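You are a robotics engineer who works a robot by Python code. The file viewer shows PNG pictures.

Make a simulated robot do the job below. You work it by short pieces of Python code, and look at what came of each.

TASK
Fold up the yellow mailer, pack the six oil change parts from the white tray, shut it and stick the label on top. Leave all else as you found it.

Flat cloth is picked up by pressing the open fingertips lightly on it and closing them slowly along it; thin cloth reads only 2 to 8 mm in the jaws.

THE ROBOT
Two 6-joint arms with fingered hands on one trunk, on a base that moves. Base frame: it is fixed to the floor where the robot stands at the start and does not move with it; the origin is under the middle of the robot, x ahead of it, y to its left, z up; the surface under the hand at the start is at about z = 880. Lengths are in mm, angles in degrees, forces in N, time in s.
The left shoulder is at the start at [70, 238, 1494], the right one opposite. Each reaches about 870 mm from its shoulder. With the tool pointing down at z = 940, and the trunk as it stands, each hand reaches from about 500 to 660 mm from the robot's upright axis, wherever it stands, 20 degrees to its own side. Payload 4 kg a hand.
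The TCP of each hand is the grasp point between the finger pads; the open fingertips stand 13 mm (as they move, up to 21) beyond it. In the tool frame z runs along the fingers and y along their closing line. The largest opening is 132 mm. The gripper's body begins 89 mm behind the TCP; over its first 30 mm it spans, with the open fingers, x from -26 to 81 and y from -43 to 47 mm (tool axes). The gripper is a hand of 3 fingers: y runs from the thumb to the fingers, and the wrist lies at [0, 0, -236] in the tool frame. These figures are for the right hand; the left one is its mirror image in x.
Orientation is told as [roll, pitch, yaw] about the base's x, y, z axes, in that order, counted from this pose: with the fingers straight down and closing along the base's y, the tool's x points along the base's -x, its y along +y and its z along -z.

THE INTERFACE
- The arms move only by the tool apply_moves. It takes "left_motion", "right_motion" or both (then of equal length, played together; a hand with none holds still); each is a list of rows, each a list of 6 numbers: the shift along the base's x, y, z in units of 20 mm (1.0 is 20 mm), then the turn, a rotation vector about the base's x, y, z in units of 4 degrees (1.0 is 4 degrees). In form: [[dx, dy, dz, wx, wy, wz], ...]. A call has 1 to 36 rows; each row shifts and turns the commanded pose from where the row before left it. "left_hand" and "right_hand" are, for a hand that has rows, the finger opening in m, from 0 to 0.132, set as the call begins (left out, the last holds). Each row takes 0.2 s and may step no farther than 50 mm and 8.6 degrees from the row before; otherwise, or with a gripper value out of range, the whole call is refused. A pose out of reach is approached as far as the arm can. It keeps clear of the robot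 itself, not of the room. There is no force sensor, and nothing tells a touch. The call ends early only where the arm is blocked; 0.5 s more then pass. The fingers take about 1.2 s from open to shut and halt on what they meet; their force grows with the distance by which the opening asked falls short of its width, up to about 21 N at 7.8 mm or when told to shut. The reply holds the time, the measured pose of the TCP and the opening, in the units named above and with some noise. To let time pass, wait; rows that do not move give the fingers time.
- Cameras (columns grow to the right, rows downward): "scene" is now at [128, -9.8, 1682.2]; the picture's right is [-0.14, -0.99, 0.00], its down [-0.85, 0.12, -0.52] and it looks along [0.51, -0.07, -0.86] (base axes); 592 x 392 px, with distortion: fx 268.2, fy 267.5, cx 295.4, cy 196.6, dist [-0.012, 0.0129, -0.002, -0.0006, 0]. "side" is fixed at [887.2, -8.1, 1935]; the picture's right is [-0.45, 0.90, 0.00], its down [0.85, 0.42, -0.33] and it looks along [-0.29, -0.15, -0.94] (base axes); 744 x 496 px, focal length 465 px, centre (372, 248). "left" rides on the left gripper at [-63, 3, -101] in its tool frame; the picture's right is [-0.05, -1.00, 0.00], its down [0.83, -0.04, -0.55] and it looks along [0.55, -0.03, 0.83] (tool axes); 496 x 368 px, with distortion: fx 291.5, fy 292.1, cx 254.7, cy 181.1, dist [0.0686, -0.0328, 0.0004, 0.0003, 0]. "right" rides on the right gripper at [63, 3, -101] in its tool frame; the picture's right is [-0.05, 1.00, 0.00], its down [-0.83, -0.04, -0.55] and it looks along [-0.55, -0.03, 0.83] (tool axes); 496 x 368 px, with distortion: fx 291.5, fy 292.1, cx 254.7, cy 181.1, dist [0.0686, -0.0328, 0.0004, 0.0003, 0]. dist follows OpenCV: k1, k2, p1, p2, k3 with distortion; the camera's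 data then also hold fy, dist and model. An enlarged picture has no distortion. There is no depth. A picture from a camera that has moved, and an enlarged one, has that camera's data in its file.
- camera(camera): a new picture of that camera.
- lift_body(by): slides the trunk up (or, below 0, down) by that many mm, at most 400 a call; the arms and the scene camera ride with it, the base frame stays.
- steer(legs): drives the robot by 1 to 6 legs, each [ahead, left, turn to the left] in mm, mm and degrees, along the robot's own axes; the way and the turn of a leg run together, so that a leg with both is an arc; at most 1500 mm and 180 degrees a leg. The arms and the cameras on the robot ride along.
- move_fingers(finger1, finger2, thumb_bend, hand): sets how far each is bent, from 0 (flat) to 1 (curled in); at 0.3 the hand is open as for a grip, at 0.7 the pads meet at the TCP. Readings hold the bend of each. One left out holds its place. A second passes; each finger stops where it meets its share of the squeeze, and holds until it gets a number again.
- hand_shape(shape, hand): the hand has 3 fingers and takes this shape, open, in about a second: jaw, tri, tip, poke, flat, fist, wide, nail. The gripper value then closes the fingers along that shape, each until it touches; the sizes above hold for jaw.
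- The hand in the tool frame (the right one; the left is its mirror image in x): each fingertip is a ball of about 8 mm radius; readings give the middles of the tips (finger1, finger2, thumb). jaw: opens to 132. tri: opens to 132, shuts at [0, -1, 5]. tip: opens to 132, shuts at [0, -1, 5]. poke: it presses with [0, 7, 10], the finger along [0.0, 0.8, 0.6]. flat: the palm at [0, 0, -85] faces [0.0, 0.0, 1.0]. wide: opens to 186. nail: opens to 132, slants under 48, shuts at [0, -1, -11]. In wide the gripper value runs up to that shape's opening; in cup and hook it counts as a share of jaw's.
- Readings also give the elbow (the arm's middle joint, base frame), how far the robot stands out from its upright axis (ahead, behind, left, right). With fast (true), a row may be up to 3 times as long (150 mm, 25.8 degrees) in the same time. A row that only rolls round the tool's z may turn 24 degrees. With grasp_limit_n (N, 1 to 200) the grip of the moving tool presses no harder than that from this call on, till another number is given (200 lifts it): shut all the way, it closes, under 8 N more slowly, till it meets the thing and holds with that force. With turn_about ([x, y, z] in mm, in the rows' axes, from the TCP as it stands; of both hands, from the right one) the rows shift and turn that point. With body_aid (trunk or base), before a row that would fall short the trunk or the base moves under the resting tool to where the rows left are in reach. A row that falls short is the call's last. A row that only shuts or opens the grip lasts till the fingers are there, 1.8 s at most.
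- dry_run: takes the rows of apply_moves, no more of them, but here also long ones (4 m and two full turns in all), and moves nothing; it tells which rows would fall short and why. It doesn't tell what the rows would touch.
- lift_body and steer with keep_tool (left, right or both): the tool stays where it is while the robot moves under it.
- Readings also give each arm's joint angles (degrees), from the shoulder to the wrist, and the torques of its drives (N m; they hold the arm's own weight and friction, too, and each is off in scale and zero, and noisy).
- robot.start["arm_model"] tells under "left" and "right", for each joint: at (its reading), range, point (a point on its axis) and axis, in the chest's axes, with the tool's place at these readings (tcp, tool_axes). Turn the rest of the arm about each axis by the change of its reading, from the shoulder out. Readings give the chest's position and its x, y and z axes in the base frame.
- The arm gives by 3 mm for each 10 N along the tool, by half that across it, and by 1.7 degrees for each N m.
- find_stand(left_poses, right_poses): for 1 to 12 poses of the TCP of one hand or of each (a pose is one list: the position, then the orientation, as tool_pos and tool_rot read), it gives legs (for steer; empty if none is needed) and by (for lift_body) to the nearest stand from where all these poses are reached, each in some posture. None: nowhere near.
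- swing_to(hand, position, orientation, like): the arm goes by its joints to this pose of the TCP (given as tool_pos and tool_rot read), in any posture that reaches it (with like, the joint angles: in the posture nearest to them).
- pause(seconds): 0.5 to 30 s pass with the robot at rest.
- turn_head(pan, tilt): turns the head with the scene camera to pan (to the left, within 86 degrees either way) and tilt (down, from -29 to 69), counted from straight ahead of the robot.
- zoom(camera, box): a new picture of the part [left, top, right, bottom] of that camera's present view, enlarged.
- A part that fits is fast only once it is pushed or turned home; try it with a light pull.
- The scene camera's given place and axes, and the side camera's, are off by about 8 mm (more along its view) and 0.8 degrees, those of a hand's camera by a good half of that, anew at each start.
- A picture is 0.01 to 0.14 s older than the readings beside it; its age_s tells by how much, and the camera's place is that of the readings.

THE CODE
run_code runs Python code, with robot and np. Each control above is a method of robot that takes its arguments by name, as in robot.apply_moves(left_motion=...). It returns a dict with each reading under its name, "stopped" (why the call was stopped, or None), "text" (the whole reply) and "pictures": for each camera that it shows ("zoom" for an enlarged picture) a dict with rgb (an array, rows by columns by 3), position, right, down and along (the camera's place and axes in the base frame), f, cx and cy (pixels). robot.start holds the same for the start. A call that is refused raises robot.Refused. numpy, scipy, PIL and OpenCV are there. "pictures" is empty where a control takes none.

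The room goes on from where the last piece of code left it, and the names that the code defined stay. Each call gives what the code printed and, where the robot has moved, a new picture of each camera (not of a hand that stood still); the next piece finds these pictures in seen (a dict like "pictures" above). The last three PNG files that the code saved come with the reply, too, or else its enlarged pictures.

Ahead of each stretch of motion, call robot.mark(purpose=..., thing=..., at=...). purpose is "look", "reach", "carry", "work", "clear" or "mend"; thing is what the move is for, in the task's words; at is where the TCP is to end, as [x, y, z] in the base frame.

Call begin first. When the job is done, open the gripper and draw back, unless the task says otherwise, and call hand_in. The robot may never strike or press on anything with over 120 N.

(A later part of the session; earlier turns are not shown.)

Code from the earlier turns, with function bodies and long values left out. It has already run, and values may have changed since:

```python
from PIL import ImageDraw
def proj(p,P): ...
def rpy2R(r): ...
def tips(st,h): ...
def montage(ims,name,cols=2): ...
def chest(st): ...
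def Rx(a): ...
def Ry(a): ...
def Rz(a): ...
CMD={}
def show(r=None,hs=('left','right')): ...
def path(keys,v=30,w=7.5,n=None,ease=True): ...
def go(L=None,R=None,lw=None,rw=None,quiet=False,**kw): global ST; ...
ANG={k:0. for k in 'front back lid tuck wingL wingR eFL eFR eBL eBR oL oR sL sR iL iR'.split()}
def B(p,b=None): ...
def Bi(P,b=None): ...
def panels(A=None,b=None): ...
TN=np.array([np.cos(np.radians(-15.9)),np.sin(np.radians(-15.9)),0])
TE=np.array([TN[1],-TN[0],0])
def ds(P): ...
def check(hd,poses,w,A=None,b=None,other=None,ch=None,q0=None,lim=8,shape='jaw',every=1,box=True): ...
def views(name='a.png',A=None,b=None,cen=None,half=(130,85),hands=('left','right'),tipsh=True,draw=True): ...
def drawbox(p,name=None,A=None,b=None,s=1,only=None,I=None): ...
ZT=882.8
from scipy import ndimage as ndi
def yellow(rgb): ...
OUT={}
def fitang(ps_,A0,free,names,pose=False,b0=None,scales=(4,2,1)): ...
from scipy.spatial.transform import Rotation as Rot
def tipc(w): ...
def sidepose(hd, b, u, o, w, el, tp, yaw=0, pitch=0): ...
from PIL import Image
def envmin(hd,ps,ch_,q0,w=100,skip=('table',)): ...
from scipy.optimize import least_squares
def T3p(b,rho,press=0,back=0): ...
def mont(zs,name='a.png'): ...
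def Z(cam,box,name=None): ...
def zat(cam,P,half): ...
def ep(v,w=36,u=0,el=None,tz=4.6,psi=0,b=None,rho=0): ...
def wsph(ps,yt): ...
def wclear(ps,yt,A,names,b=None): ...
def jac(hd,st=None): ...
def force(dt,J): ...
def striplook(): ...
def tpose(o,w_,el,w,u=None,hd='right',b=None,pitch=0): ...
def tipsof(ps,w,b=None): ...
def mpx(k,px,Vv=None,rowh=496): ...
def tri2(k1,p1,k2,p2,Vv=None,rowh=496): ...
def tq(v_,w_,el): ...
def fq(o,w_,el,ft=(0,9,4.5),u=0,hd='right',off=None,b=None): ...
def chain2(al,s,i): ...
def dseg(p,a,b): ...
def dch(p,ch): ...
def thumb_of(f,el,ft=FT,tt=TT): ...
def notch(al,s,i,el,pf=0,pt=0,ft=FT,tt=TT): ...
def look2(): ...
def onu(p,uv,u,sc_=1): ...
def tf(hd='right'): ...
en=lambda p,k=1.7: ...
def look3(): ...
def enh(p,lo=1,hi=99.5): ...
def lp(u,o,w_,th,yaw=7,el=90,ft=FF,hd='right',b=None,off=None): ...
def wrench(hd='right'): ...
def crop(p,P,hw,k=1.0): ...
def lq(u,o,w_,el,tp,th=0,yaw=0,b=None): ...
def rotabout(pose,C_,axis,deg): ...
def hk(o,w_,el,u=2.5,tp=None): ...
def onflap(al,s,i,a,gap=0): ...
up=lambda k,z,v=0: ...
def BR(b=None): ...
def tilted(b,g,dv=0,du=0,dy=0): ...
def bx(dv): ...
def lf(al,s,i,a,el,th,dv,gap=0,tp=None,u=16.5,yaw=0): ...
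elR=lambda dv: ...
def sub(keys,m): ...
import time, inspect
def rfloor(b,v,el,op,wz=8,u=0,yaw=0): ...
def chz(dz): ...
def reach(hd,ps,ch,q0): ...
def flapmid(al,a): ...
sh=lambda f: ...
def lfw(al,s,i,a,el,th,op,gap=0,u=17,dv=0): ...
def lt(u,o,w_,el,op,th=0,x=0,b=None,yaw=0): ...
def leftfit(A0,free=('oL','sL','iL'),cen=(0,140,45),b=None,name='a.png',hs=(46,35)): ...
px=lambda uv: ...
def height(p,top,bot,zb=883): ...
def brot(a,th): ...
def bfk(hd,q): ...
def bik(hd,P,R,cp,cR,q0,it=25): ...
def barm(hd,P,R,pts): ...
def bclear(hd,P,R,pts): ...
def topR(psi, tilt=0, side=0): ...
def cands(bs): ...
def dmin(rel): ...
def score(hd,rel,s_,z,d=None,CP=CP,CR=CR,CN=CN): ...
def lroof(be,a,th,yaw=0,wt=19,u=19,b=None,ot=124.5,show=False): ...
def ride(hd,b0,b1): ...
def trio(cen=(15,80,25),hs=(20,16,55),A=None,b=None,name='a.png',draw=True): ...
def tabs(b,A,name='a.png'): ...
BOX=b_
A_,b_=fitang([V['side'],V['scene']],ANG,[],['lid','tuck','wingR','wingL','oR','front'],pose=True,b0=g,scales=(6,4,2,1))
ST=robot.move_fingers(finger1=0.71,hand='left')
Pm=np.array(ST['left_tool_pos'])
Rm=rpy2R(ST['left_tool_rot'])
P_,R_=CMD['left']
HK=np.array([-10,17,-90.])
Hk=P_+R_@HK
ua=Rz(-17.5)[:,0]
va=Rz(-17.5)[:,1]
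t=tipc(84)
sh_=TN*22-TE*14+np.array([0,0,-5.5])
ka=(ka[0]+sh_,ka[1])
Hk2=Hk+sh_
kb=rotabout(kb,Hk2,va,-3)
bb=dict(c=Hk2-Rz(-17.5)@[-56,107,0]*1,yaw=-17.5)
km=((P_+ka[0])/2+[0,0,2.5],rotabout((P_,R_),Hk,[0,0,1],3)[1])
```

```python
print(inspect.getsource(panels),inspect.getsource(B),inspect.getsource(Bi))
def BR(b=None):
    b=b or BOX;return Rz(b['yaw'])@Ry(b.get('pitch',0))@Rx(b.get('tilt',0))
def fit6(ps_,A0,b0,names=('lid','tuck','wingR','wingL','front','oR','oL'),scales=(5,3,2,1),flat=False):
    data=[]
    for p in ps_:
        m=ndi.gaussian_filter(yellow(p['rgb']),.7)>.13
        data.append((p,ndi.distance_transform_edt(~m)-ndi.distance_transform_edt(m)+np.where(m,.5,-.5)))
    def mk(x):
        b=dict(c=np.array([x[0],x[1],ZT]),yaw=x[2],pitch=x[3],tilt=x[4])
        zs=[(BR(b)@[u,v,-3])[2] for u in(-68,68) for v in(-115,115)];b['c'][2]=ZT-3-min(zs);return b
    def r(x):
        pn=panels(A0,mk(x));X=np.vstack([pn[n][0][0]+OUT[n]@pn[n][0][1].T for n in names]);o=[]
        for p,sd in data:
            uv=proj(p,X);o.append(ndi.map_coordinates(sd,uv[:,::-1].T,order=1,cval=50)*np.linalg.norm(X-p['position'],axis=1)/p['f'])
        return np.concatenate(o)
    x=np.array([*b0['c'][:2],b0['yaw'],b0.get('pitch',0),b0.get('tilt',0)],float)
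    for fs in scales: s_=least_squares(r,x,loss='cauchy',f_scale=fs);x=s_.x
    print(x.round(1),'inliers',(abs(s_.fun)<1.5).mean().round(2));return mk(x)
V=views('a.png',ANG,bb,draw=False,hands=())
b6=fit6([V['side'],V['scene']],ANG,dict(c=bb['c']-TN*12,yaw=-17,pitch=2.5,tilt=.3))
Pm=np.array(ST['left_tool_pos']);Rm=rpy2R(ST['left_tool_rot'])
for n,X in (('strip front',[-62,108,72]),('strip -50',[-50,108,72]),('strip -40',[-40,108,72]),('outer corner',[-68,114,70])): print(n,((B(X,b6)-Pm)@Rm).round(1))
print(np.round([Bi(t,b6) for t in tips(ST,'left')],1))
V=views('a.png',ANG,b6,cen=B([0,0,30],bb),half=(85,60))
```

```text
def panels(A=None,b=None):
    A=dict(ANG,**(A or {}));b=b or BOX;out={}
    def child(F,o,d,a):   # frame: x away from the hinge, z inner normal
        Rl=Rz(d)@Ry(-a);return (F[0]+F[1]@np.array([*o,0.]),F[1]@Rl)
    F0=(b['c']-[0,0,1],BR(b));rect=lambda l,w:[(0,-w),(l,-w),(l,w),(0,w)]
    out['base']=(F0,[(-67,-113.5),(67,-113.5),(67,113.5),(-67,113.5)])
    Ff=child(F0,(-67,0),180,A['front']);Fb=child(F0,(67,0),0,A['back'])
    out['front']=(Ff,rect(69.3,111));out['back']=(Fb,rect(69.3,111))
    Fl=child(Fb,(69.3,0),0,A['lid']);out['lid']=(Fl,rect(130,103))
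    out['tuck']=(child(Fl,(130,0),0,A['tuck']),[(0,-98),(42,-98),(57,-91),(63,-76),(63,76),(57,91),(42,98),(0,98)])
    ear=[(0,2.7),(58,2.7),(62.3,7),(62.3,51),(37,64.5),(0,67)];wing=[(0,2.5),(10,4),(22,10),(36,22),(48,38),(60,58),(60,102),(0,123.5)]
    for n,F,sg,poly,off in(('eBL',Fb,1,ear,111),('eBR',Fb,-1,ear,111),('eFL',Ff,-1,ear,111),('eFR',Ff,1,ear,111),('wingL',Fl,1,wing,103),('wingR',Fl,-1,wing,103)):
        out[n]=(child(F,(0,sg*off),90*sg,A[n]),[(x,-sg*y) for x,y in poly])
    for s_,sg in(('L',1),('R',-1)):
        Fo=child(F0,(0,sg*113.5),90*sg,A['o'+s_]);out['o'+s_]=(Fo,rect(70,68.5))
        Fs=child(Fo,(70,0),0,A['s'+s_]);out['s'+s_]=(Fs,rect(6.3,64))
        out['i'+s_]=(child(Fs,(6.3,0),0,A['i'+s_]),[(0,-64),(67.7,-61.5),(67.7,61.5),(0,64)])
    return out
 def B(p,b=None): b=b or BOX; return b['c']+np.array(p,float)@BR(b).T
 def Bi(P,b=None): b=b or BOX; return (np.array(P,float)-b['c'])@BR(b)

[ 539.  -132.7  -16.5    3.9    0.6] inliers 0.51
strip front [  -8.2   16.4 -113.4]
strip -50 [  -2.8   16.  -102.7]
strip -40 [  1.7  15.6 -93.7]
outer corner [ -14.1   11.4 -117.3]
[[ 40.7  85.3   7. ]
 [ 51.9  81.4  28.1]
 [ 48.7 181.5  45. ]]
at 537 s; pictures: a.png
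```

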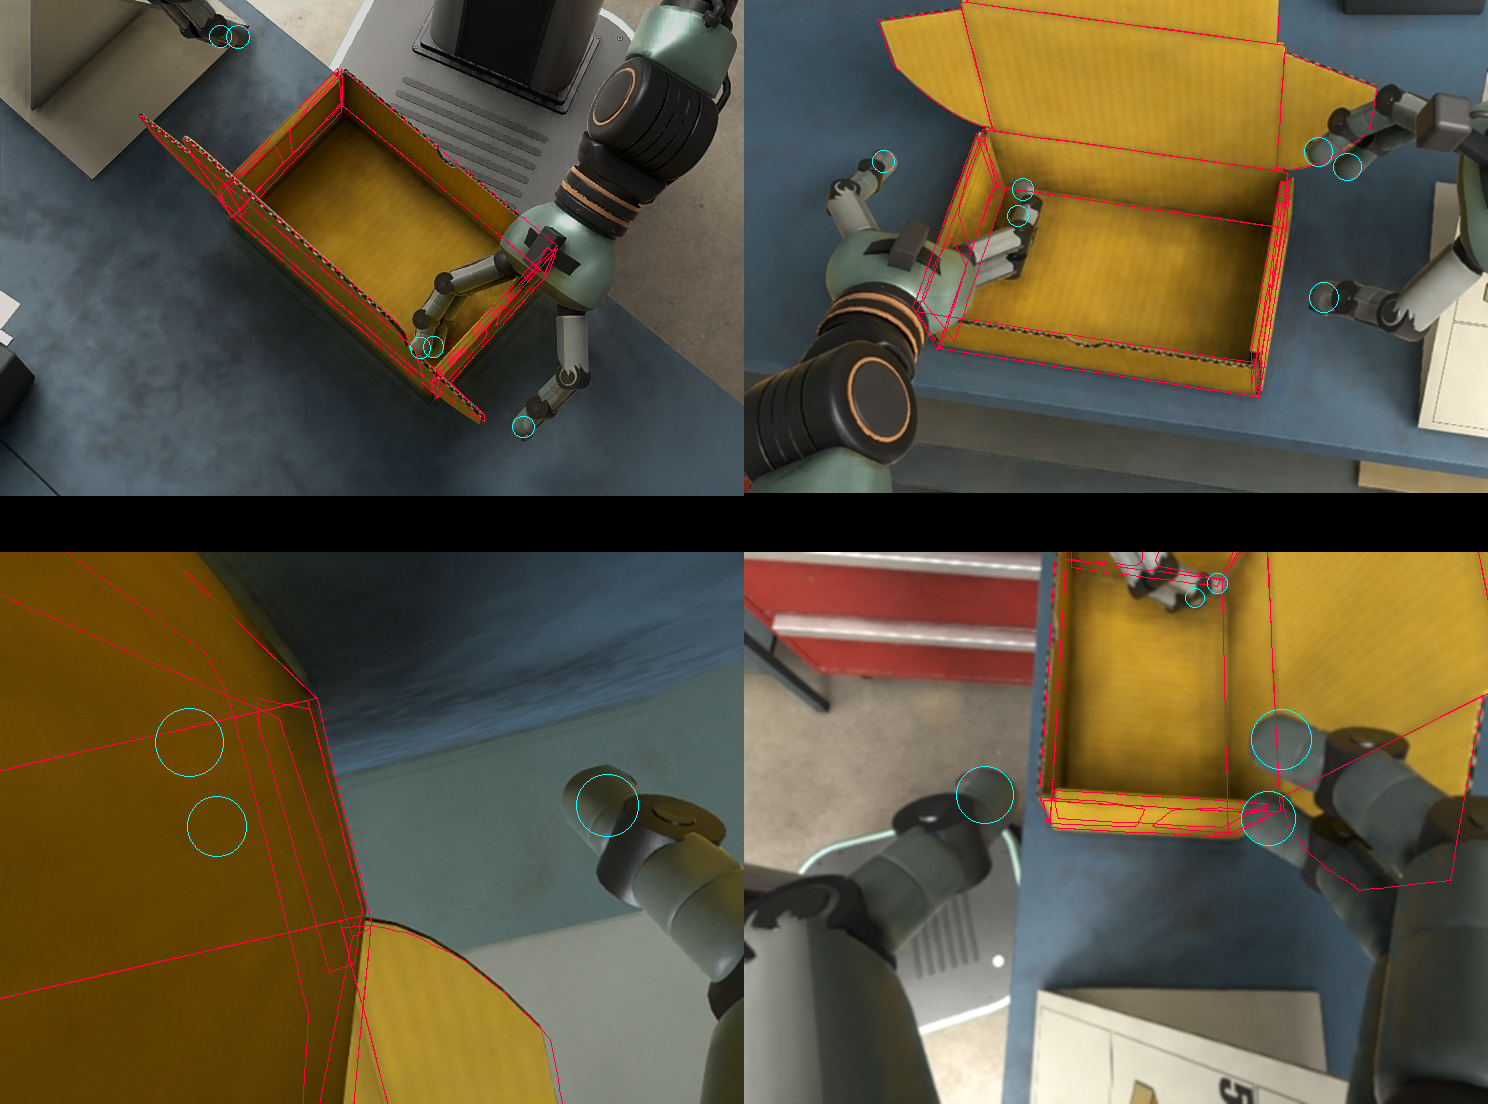

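```python
bf=dict(c=B([68,0,-3],b6)-Rz(b6['yaw'])@[68,0,-3],yaw=b6['yaw']);bf['c'][2]=ZT;print(bf,ds(bf['c']))
FT6=(0,11.5,5)
def rtop(w_,el=49,u=-42,o=107.5): return sidepose('right',bf,u,o,w_-3.3,el,FT6)
print('right wall top (tilted box) in flat frame',Bi(B([-54,-107.5,72],b6),bf).round(1),Bi(B([-30,-107.5,72],b6),bf).round(1))
Rg=rtop(99,u=-39)
RP=path([CMD['right'],(Rg[0]+[0,0,45],Rot.from_matrix([CMD['right'][1],Rg[1]]).mean([.25,.75]).as_matrix()),Rg],v=30,w=8)
print(len(RP));check('right',RP,[50,30,10]+[6]*20,ANG,b6,lim=8,every=2)
check('right',[rtop(63)],6,ANG,bf,lim=0,box=False,q0=[-20,-5,0,110,30,-70,-60])
```

```text
{'c': array([ 538.7, -132.6,  882.8]), 'yaw': np.float64(-16.54629415352924)} [ 87.4 404.1 882.8]
right wall top (tilted box) in flat frame [ -48.6 -108.2   80.3] [ -24.7 -108.2   78.6]
12
0 [ 471 -270 1083] [-14   6 132  50 -94  25]  
2 [ 470 -256 1076] [-13   0 132  44 -98   6]  
4 [ 468 -246 1062] [ -13   -6  130   39 -100  -13]  
6 [ 468 -239 1044] [ -14   -9  127   34 -100  -32]  
7 [ 467 -237 1033] [-15 -10 126  33 -99 -42] IK!2 
8 [ 467 -236 1022] [-15 -10 125  31 -98 -51] IK!6 
9 [ 467 -236 1007] [-16 -10 123  30 -96 -60] IK!7 
10 [ 467 -236  986] [-17 -10 120  30 -92 -69] IK!6 
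11 [ 467 -236  975] [-17 -10 118  30 -91 -74] IK!5 eFR:thtip:7 oR:thtip:3 sR:thtip:3
0 [ 464 -235  939] [-18  -9 112  31 -85 -77]  sign:palm:12
at 537 s; pictures: none, as the robot has not moved
```

```python
ch=chest(ST)
for el,u,yw in ((46,-42,0),(44,-44,0),(44,-44,-5),(42,-44,-8),(44,-44,5)):
    o=[]
    for w_ in (100,80):
        ps=sidepose('right',bf,u,107.5,w_,el,FT6,yaw=yw);m=envmin('right',ps,ch,[-18,-9,0,112,31,-85,-77],6);o.append((m[4][1].round(1),m[1],m[3]))
    print(el,u,yw,o)
```

```text
46 -42 0 [(np.float64(-8.5), 27, 'lamp'), (np.float64(-7.8), 18, 'palm')]
44 -44 0 [(np.float64(-7.0), 26, 'lamp'), (np.float64(-6.4), 17, 'lamp')]
44 -44 -5 [(np.float64(-8.9), 33, 'lamp'), (np.float64(-8.2), 23, 'lamp')]
42 -44 -8 [(np.float64(-8.7), 35, 'lamp'), (np.float64(-7.9), 25, 'lamp')]
44 -44 5 [(np.float64(-5.5), 19, 'palm'), (np.float64(-5.1), 9, 'palm')]
at 537 s; pictures: none, as the robot has not moved
```

```python
FT8=(0,12.5,5)
def rtop(w_,el=45,u=-42,o=107.5,yaw=-2): return sidepose('right',bf,u,o,w_-3.3,el,FT8,yaw=yaw)
Rg=rtop(99,u=-39)
RP=path([CMD['right'],(Rg[0]+[0,0,45]+TE*6,Rot.from_matrix([CMD['right'][1],Rg[1]]).mean([.25,.75]).as_matrix()),Rg],v=30,w=8)
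check('right',RP,[50,30,10]+[8]*20,ANG,b6,lim=4,every=3)
robot.mark(purpose="mend",thing="yellow mailer (hold its right wall down to free the left hand)",at=[float(x) for x in Rg[0]])
ok=go(R=RP,rw=8)
print(np.round([Bi(t,b6) for t in tips(ST,'right')],1))
V=views('a.png',ANG,b6,cen=B([-30,-100,60],b6),half=(40,30))
```

```text
0 [ 471 -271 1082] [-14   7 133  50 -93  25]  
3 [ 467 -259 1070] [-15   1 132  45 -95  -2]  
6 [ 465 -248 1042] [-17  -4 128  40 -94 -30]  
9 [ 465 -240 1005] [-18  -7 123  36 -90 -58]  
11 [ 467 -236  973] [-19  -8 118  36 -86 -73]  oR:thtip:3 sR:thtip:3
t 539.8 stopped None base [102.3, -187.2, 0.2] chest z 1431.2
right [ 468.9 -233.6  978.1] err [2.2 2.6 4.9] [-0.3 -0.2  0. ] w 9.5 q [-19.1  -8.8 119.   34.6 -86.6 -73.2] 
    tq [3.74, -3.18, 7.12, 0.54, 0.22, -0.05] tips [[12.1, 12.5, 4.6], [-12.4, 12.5, 5.1], [0.1, -12.6, 3.7]]
[[ -56.6 -103.3   92.3]
 [ -32.1 -103.7   93.8]
 [ -44.  -122.3   76.4]]
at 540 s; pictures: scene, right, left, side, a.png
```

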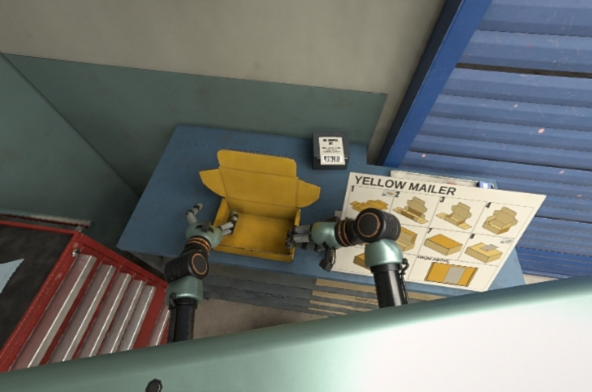

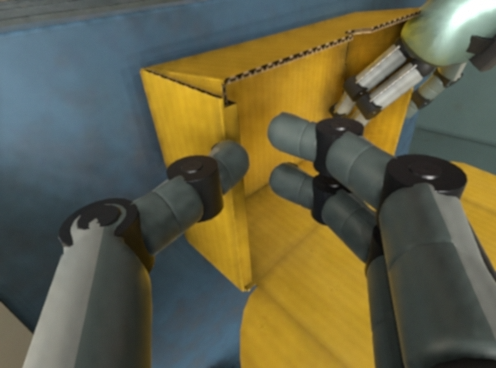

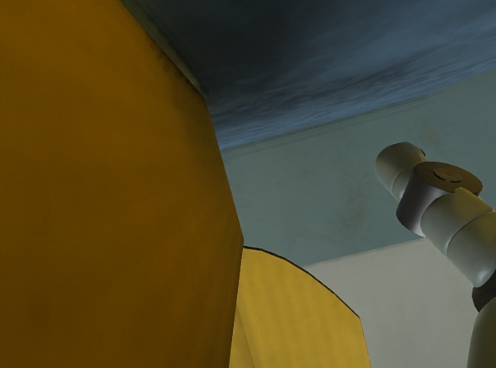

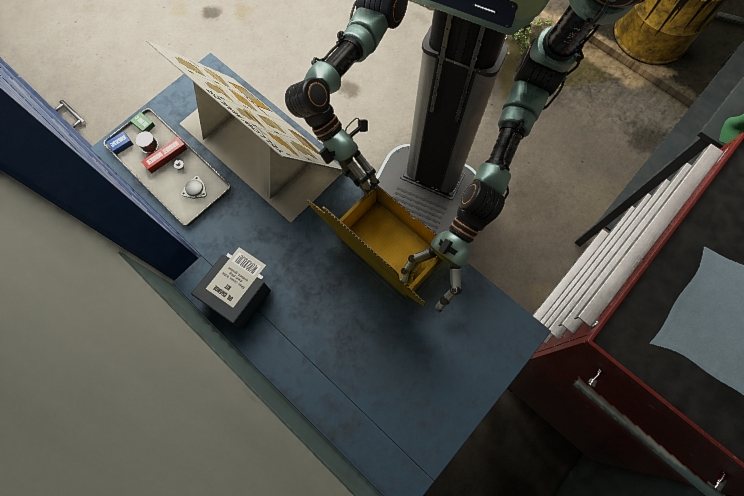

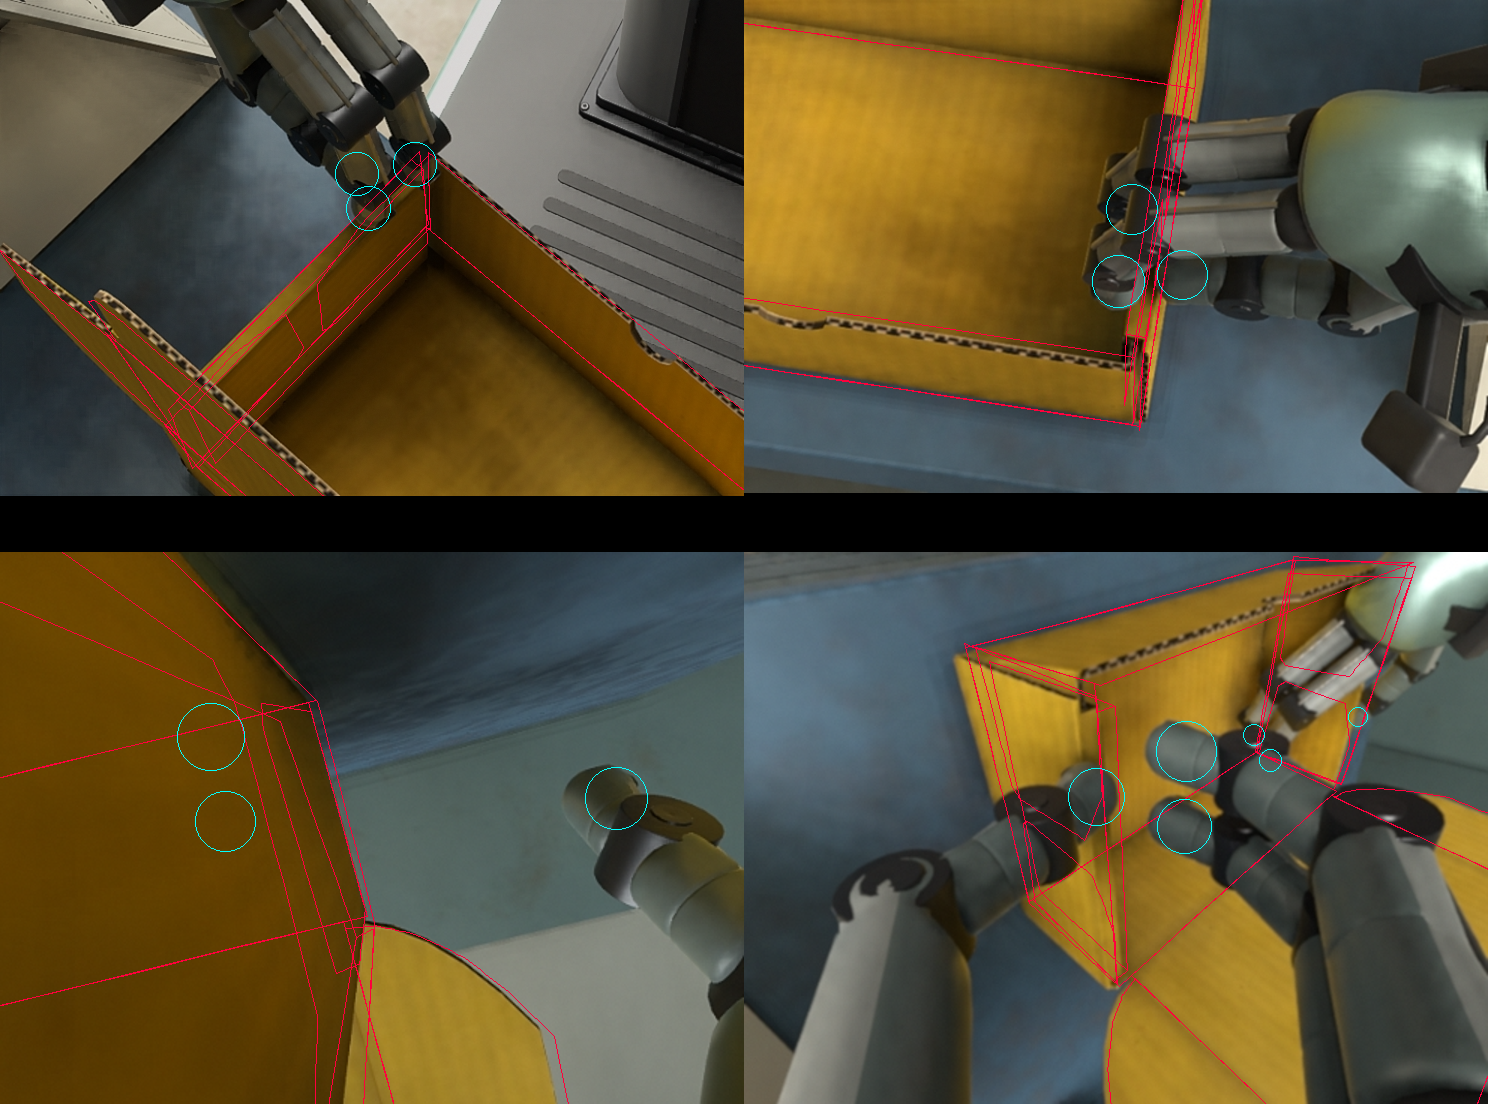

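```python
P_,R_=CMD['right'];Rf=BR(bf)
k1=(P_+Rf@[3,-5.5,-3],R_);k2=(P_+Rf@[2,-5.5,-13],R_);k3=(P_+Rf@[-1,-5.5,-26],R_)
ok=go(R=[k1,k2]+sub([k2,k3],[2]))
show(hs=['left'])
V=views('a.png',ANG,bf,draw=False,hands=())
b6=fit6([V['side'],V['scene']],ANG,dict(bf,pitch=1.5,tilt=0))
print(np.round([Bi(t,b6) for t in tips(ST,'right')],1),np.round([Bi(t,b6) for t in tips(ST,'left')],1))
V=views('a.png',ANG,b6,cen=B([-30,-100,60],b6),half=(40,30))
```

```text
t 541.1 stopped None base [102.3, -187.3, 0.2] chest z 1431.7
right [ 467.  -238.1  953. ] err [2.8 3.1 5.8] [-0.  -0.4 -0.1] w 9.7 q [-19.7  -6.6 115.   37.  -82.1 -75.1] 
    tq [1.39, -1.23, 4.79, 0.11, 0.09, -0.03] tips [[12.5, 12.8, 4.9], [-11.1, 13.6, 5.3], [0.1, -12.6, 3.7]]
t 541.1 stopped None base [102.3, -187.3, 0.2] chest z 1431.7
left [620.4 -17.5 919.1] err [-1.4  2.4  7.8] [-0.1 -0.2  0.2] w 84.6 q [ -16.2   -7.4   96.7   17.6  -22.3 -137.8] 
    tq [1.3, -1.4, 4.19, -0.2, -0.36, -0.02] tips [[-11.6, 51.1, 6.5], [12.3, 49.9, 5.2], [-0.2, -50.9, 4.1]]
[ 539.  -132.1  -17.4    1.4    0.4] inliers 0.54
[[ -51.  -109.4   72.9]
 [ -27.4 -109.1   73.9]
 [ -38.5 -128.6   56.2]] [[ 41.3  88.8   6.8]
 [ 51.9  83.6  27.7]
 [ 47.2 183.3  46.4]]
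at 541 s; pictures: scene, right, side, a.png
```

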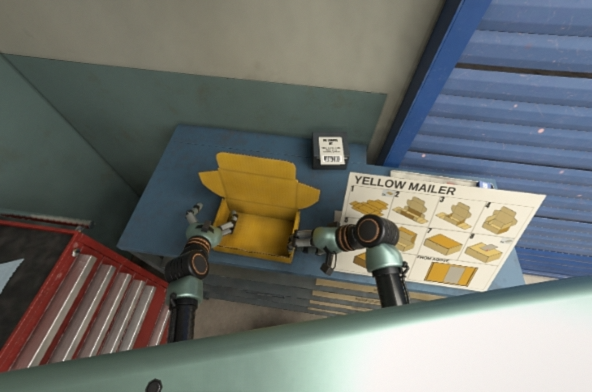

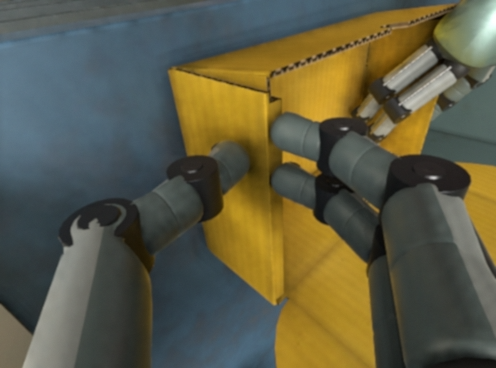

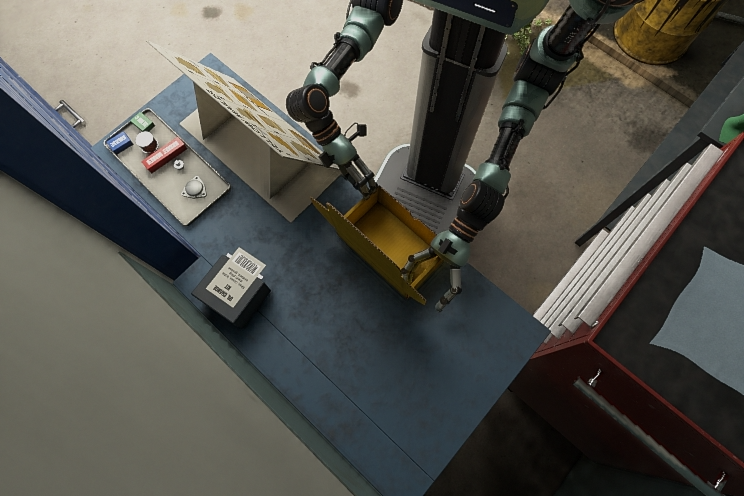

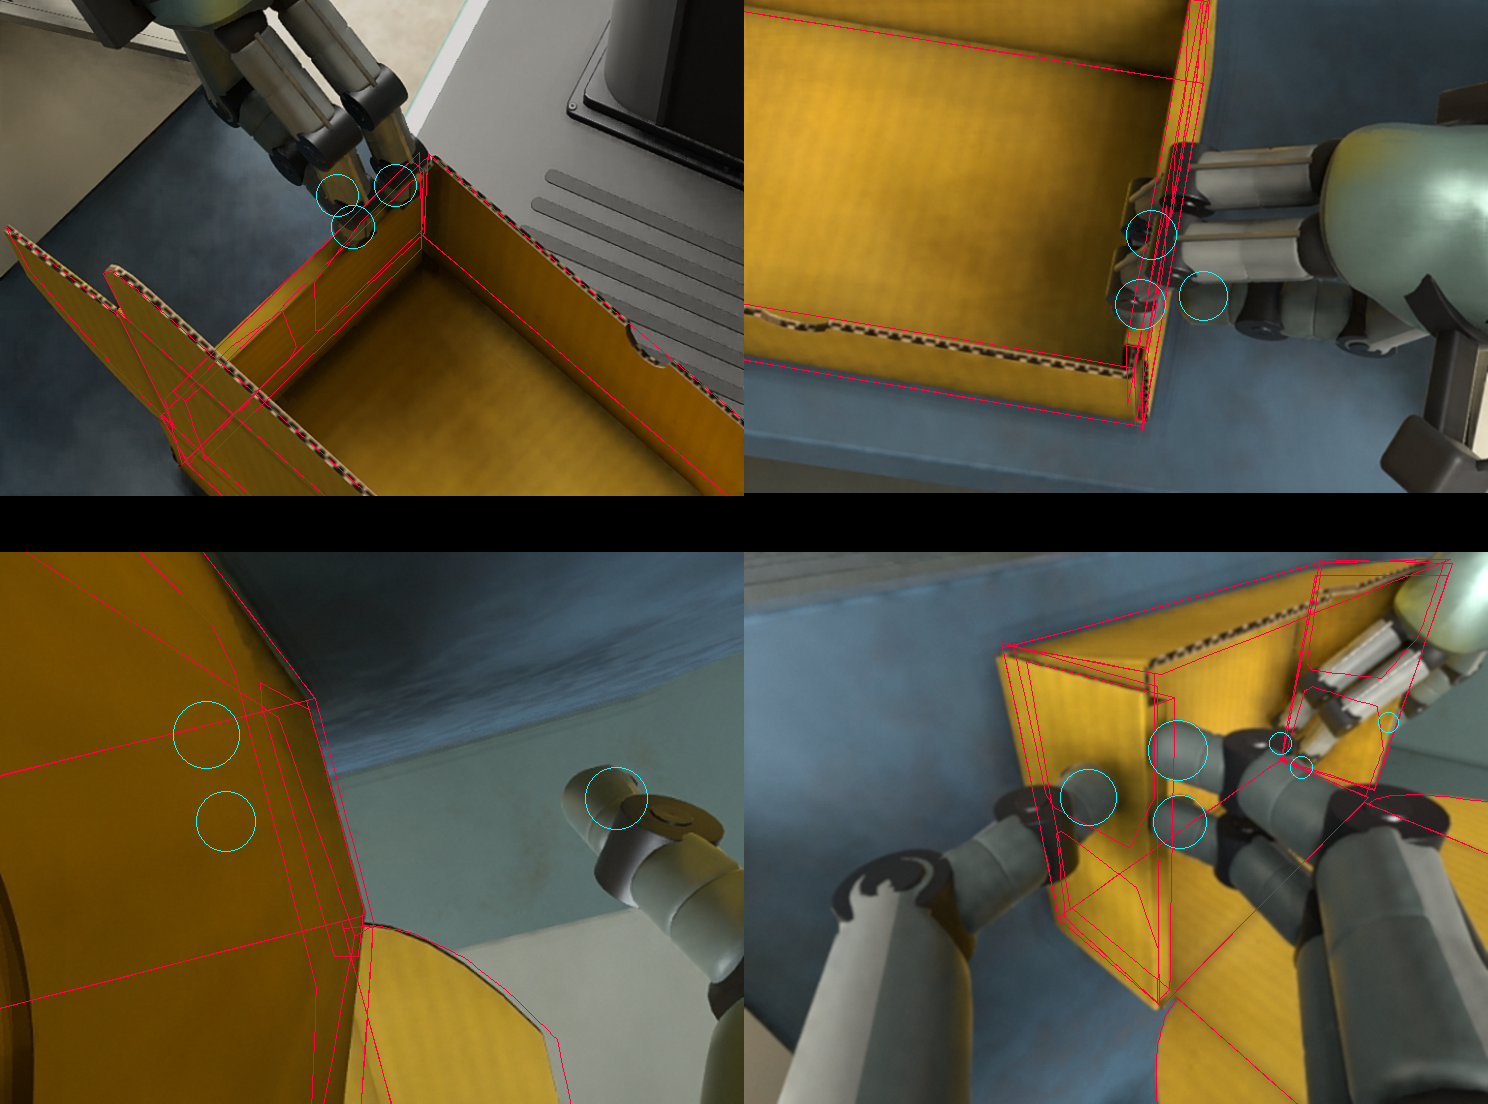

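```python
import time
show(ST) if 'show' in globals() else None
print(ST['text'][:3000])
import inspect
```

```text
t 541.1 stopped None base [102.3, -187.3, 0.2] chest z 1431.7
left [620.4 -17.5 919.1] err [-1.4  2.4  7.8] [-0.1 -0.2  0.2] w 84.6 q [ -16.2   -7.4   96.7   17.6  -22.3 -137.8] 
    tq [1.3, -1.4, 4.19, -0.2, -0.36, -0.02] tips [[-11.6, 51.1, 6.5], [12.3, 49.9, 5.2], [-0.2, -50.9, 4.1]]
right [ 467.  -238.1  953. ] err [2.8 3.1 5.8] [-0.  -0.4 -0.1] w 9.7 q [-19.7  -6.6 115.   37.  -82.1 -75.1] 
    tq [1.39, -1.23, 4.79, 0.11, 0.09, -0.03] tips [[12.5, 12.8, 4.9], [-11.1, 13.6, 5.3], [0.1, -12.6, 3.7]]
time_s: 541.1
left_tool_pos: [620.4, -17.5, 919.1]
left_tool_rot: [-30.3, 55.0, 135.2]
left_width: 84.6
left_shape: wide
left_bend: [0.44, 0.45, 0.45]
left_fingertips: [[-11.6, 51.1, 6.5], [12.3, 49.9, 5.2], [-0.2, -50.9, 4.1]]
left_joint angles: [-16.2, -7.4, 0.0, 96.7, 17.6, -22.3, -137.8]
left_joint torques: [1.3, -1.4, -0.4, 4.19, -0.2, -0.36, -0.02]
left_elbow: [115.7, 12.4, 1119.5]
right_tool_pos: [467.0, -238.1, 953.0]
right_tool_rot: [45.1, -0.4, -18.6]
right_width: 9.7
right_shape: wide
right_bend: [0.67, 0.67, 0.67]
right_fingertips: [[12.5, 12.8, 4.9], [-11.1, 13.6, 5.3], [0.1, -12.6, 3.7]]
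right_joint angles: [-19.7, -6.6, 0.0, 115.0, 37.0, -82.1, -75.1]
right_joint torques: [1.39, -1.23, 0.23, 4.79, 0.11, 0.09, -0.03]
right_elbow: [98.0, -385.4, 1119.6]
right joints allow a turn about the tool's z of: [240.0, -90.0]
trunk travel left (down, up): [-877.0, 63.0]
robot x, y, heading: [102.3, -187.3, 0.2]
stands out: [553.0, 249.0, 299.0, 299.0]
chest position: [103.4, -185.5, 1431.7]
chest axes: [[1.0, 0.0057, -0.0001], [-0.0057, 1.0, 0.0001], [0.0001, -0.0001, 1.0]]
head pan, tilt: [-7.8, 58.6]
at 541 s; pictures: none, as the robot has not moved
```

```python
V=views('a.png',ANG,b6,draw=False)
b6=fit6([V['side'],V['scene']],ANG,b6)
print(ANG)
```

```text
[ 539.1 -132.   -17.5    1.4    0.4] inliers 0.54
{'front': 87, 'back': 84.5, 'lid': 1, 'tuck': 0, 'wingL': 0, 'wingR': 0.0, 'eFL': 90, 'eFR': 90, 'eBL': 90, 'eBR': 90, 'oL': 90, 'oR': 90, 'sL': 76, 'sR': 85, 'iL': 100, 'iR': 95}
at 541 s; pictures: a.png
```

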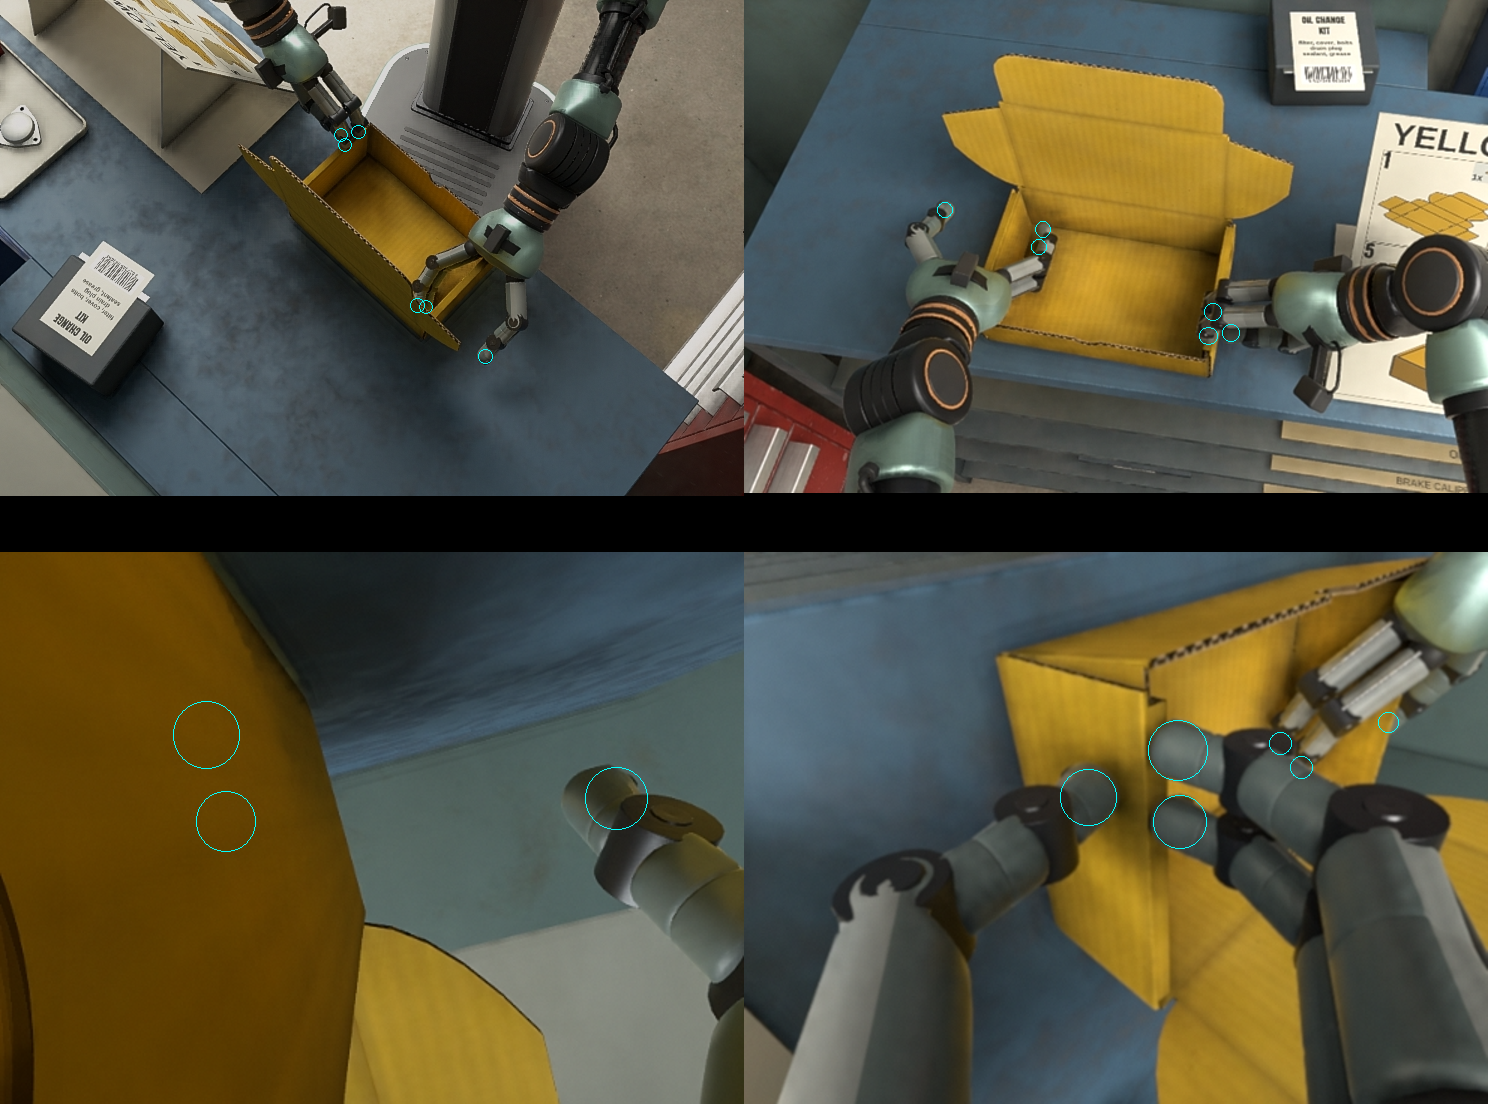

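```python
def meas(hd): return np.array(ST[hd+'_tool_pos']),rpy2R(ST[hd+'_tool_rot'])
P,R=meas('left')
for u in range(-67,30,10):
    print(u,[np.round((B([u,o,69.3],b6)-P)@R,0) for o in (105,113)])
print('tips',[np.round(Bi(t,b6),1) for t in tips(ST,'left')],[np.round(Bi(t,b6),1) for t in tips(ST,'right')])
print('palm',Bi(P+R@[0,0,-85],b6),Bi(P+R@[0,14,-97],b6))
print(np.round(BR(b6).T@R,2))
ims=[]
for cam,hf in (('side',35),('scene',28)):
    p=zat(cam,B([-30,108,69],b6),hf)
    ims.append(Image.fromarray(p['rgb']).resize((744,int(p['rgb'].shape[0]*744/p['rgb'].shape[1])),Image.BICUBIC))
    ims.append(drawbox(p,None,ANG,b6,744/p['rgb'].shape[1]))
montage(ims,'a.png')
```

```text
-67 [array([ -17.,   20., -116.]), array([ -19.,   12., -115.])]
-57 [array([ -12.,   20., -107.]), array([ -14.,   12., -106.])]
-47 [array([ -7.,  20., -98.]), array([ -9.,  12., -97.])]
-37 [array([ -2.,  19., -89.]), array([ -4.,  12., -89.])]
-27 [array([  3.,  19., -81.]), array([  1.,  12., -80.])]
-17 [array([  8.,  19., -72.]), array([  6.,  11., -71.])]
-7 [array([ 13.,  19., -63.]), array([ 11.,  11., -62.])]
3 [array([ 18.,  19., -55.]), array([ 15.,  11., -54.])]
13 [array([ 22.,  18., -46.]), array([ 20.,  11., -45.])]
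23 [array([ 27.,  18., -37.]), array([ 25.,  10., -36.])]
tips [array([41.3, 88.6,  6.8]), array([51.9, 83.5, 27.6]), array([ 47.1, 183.2,  46.3])] [array([ -50.9, -109.6,   72.9]), array([ -27.3, -109.2,   73.9]), array([ -38.4, -128.7,   56.3])]
palm [-31.6 123.6  74.4] [-42.4 108.8  76.2]
[[ 0.5 -0.   0.9]
 [-0.3 -1.   0.1]
 [ 0.8 -0.3 -0.5]]
at 541 s; pictures: a.png
```

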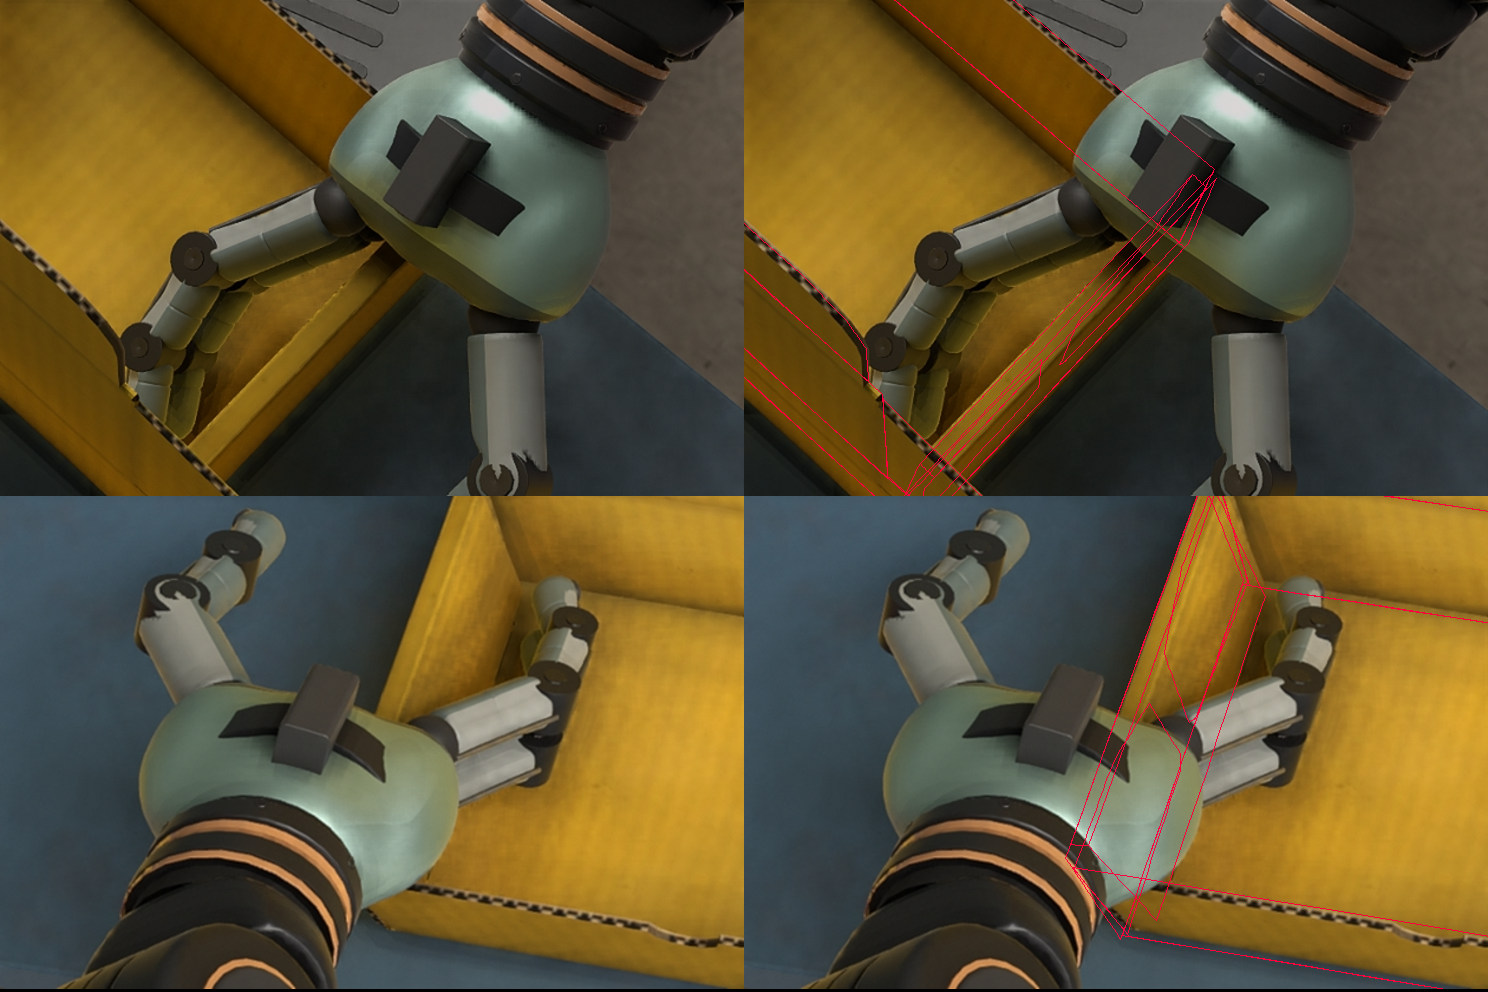

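```python
def rep(b=None):
    global b6,V
    V=views('a.png',ANG,b or b6,draw=False)
    b6=fit6([V['side'],V['scene']],ANG,b or b6)
    P,R=meas('left')
    print('wall line',[np.round((B([u,109,69.3],b6)-P)@R,0) for u in (-67,-47,-27)])
    print('tipsL',[np.round(Bi(t,b6),1) for t in tips(ST,'left')],'\ntipsR',[np.round(Bi(t,b6),1) for t in tips(ST,'right')],'z',tips(ST,'right')[:,2].round(1))
    print('stuck pt',Bi(P+R@[0,14,-97],b6))
Ft=CMD['left'][0]+CMD['left'][1]@np.array([-11.6,51.1,6.5])
l1=rotabout(CMD['left'],Ft,BR(bf)[:,1],5)
r1=(CMD['right'][0]+[0,0,-2],CMD['right'][1])
Lp=path([CMD['left'],l1],n=4);Rp=path([CMD['right'],r1],n=4)
check('left',Lp,84,ANG,bf,box=False,every=3)
robot.mark(purpose='mend',thing='yellow mailer',at=[float(x) for x in l1[0]])
go(Lp,Rp)
rep()
```

```text
0 [622 -20 911] [ -15   -7   94   16  -23 -137]  table:f1tip:-3
3 [624 -21 911] [ -14   -8   96   10  -29 -132]  table:f1tip:-3
t 542.4 stopped None base [102.3, -187.2, 0.2] chest z 1431.6
left [622.7 -20.5 918.1] err [-1.4  0.1  7.2] [-0.2  0.2  0.2] w 84.7 q [ -14.5   -8.4   98.6    9.1  -30.7 -131.1] 
    tq [2.74, -0.56, 5.16, -0.12, 0.05, -0.13] tips [[-11.6, 51.6, 4.5], [12.3, 49.9, 5.2], [-0.2, -50.9, 4.1]]
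right [ 467.4 -237.9  952.8] err [3.2 3.3 7.6] [ 0.2 -0.6 -0.1] w 9.1 q [-19.7  -6.5 114.9  37.3 -81.9 -75.2] 
    tq [0.49, -1.15, 3.32, -0.43, -0.04, -0.02] tips [[12.5, 12.8, 4.9], [-11.1, 13.6, 5.3], [0.1, -12.6, 3.7]]
[ 539.1 -131.9  -17.4    1.3    0.4] inliers 0.53
wall line [array([ -29.,   17., -115.]), array([-18.,  16., -99.]), array([ -7.,  15., -83.])]
tipsL [array([40.1, 85.5,  7.2]), array([54.3, 81.2, 26.1]), array([ 51.4, 181. ,  44.5])] 
tipsR [array([ -50.6, -109.4,   72.8]), array([ -27. , -109. ,   73.8]), array([ -38.1, -128.4,   56.1])] z [958.4 958.9 941.2]
stuck pt [-35.  106.9  83.1]
at 542 s; pictures: scene, left, side, a.png
```

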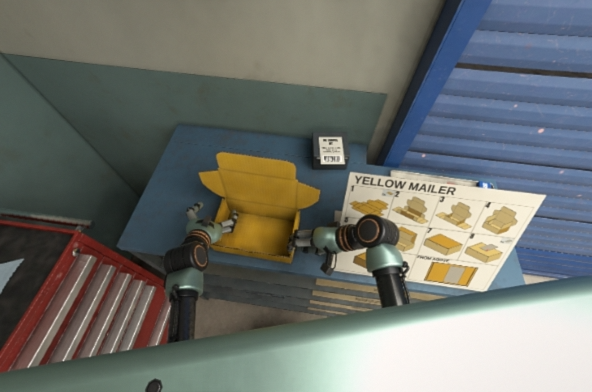

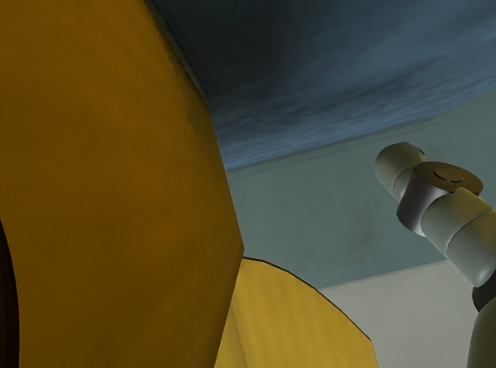

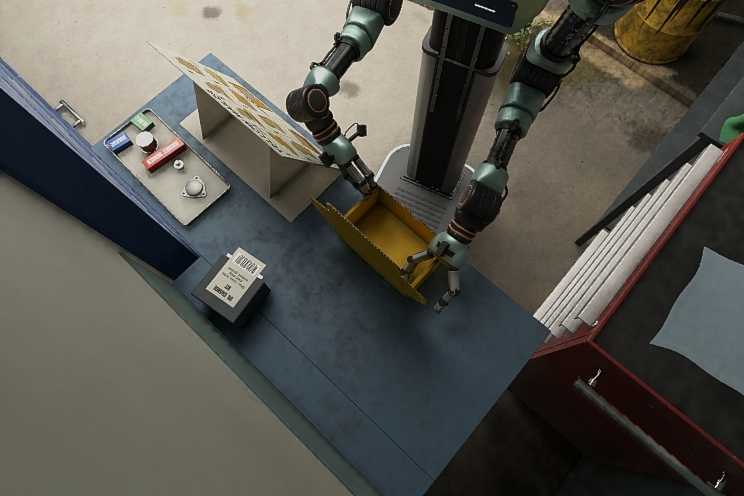

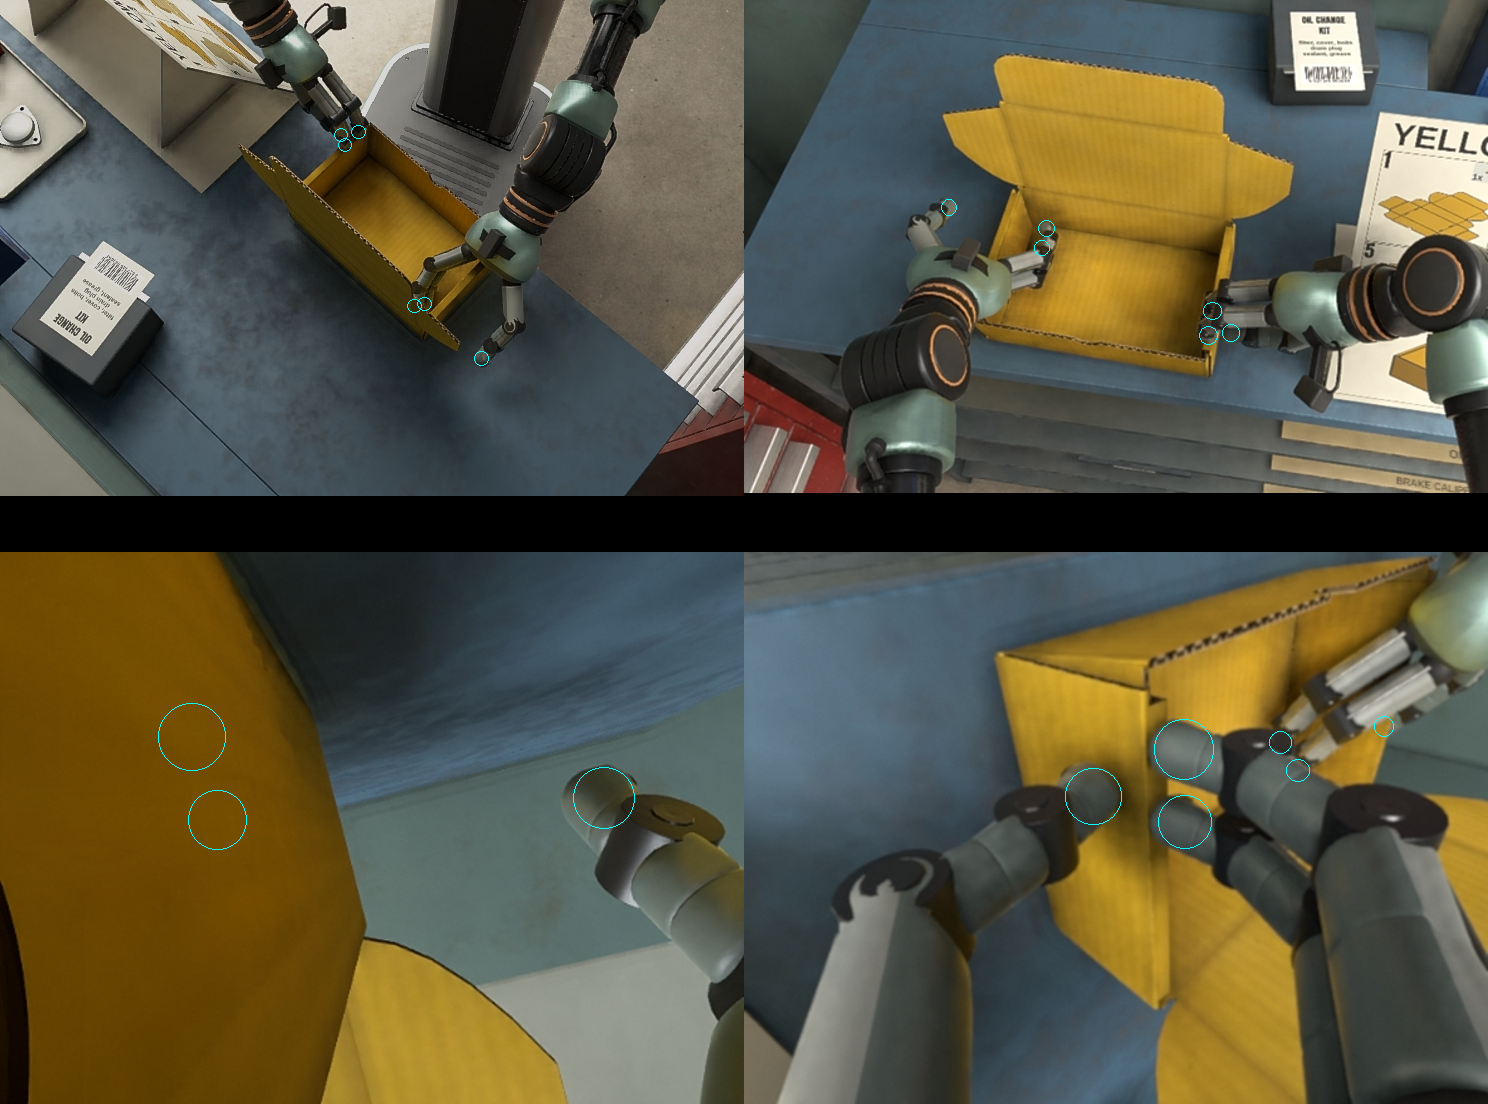

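```python
bf=fitang([V['side'],V['scene']],ANG,[],['lid','tuck','wingR','wingL'],pose=True,b0=bf)
print(bf)
```

```text
{} [ 543.7 -134.4  -17.5] inliers 0.62
({'front': 87, 'back': 84.5, 'lid': 1, 'tuck': 0, 'wingL': 0, 'wingR': 0.0, 'eFL': 90, 'eFR': 90, 'eBL': 90, 'eBR': 90, 'oL': 90, 'oR': 90, 'sL': 76, 'sR': 85, 'iL': 100, 'iR': 95}, {'c': array([ 543.7, -134.4,  882.8]), 'yaw': np.float64(-17.549088572239775)})
at 542 s; pictures: none, as the robot has not moved
```

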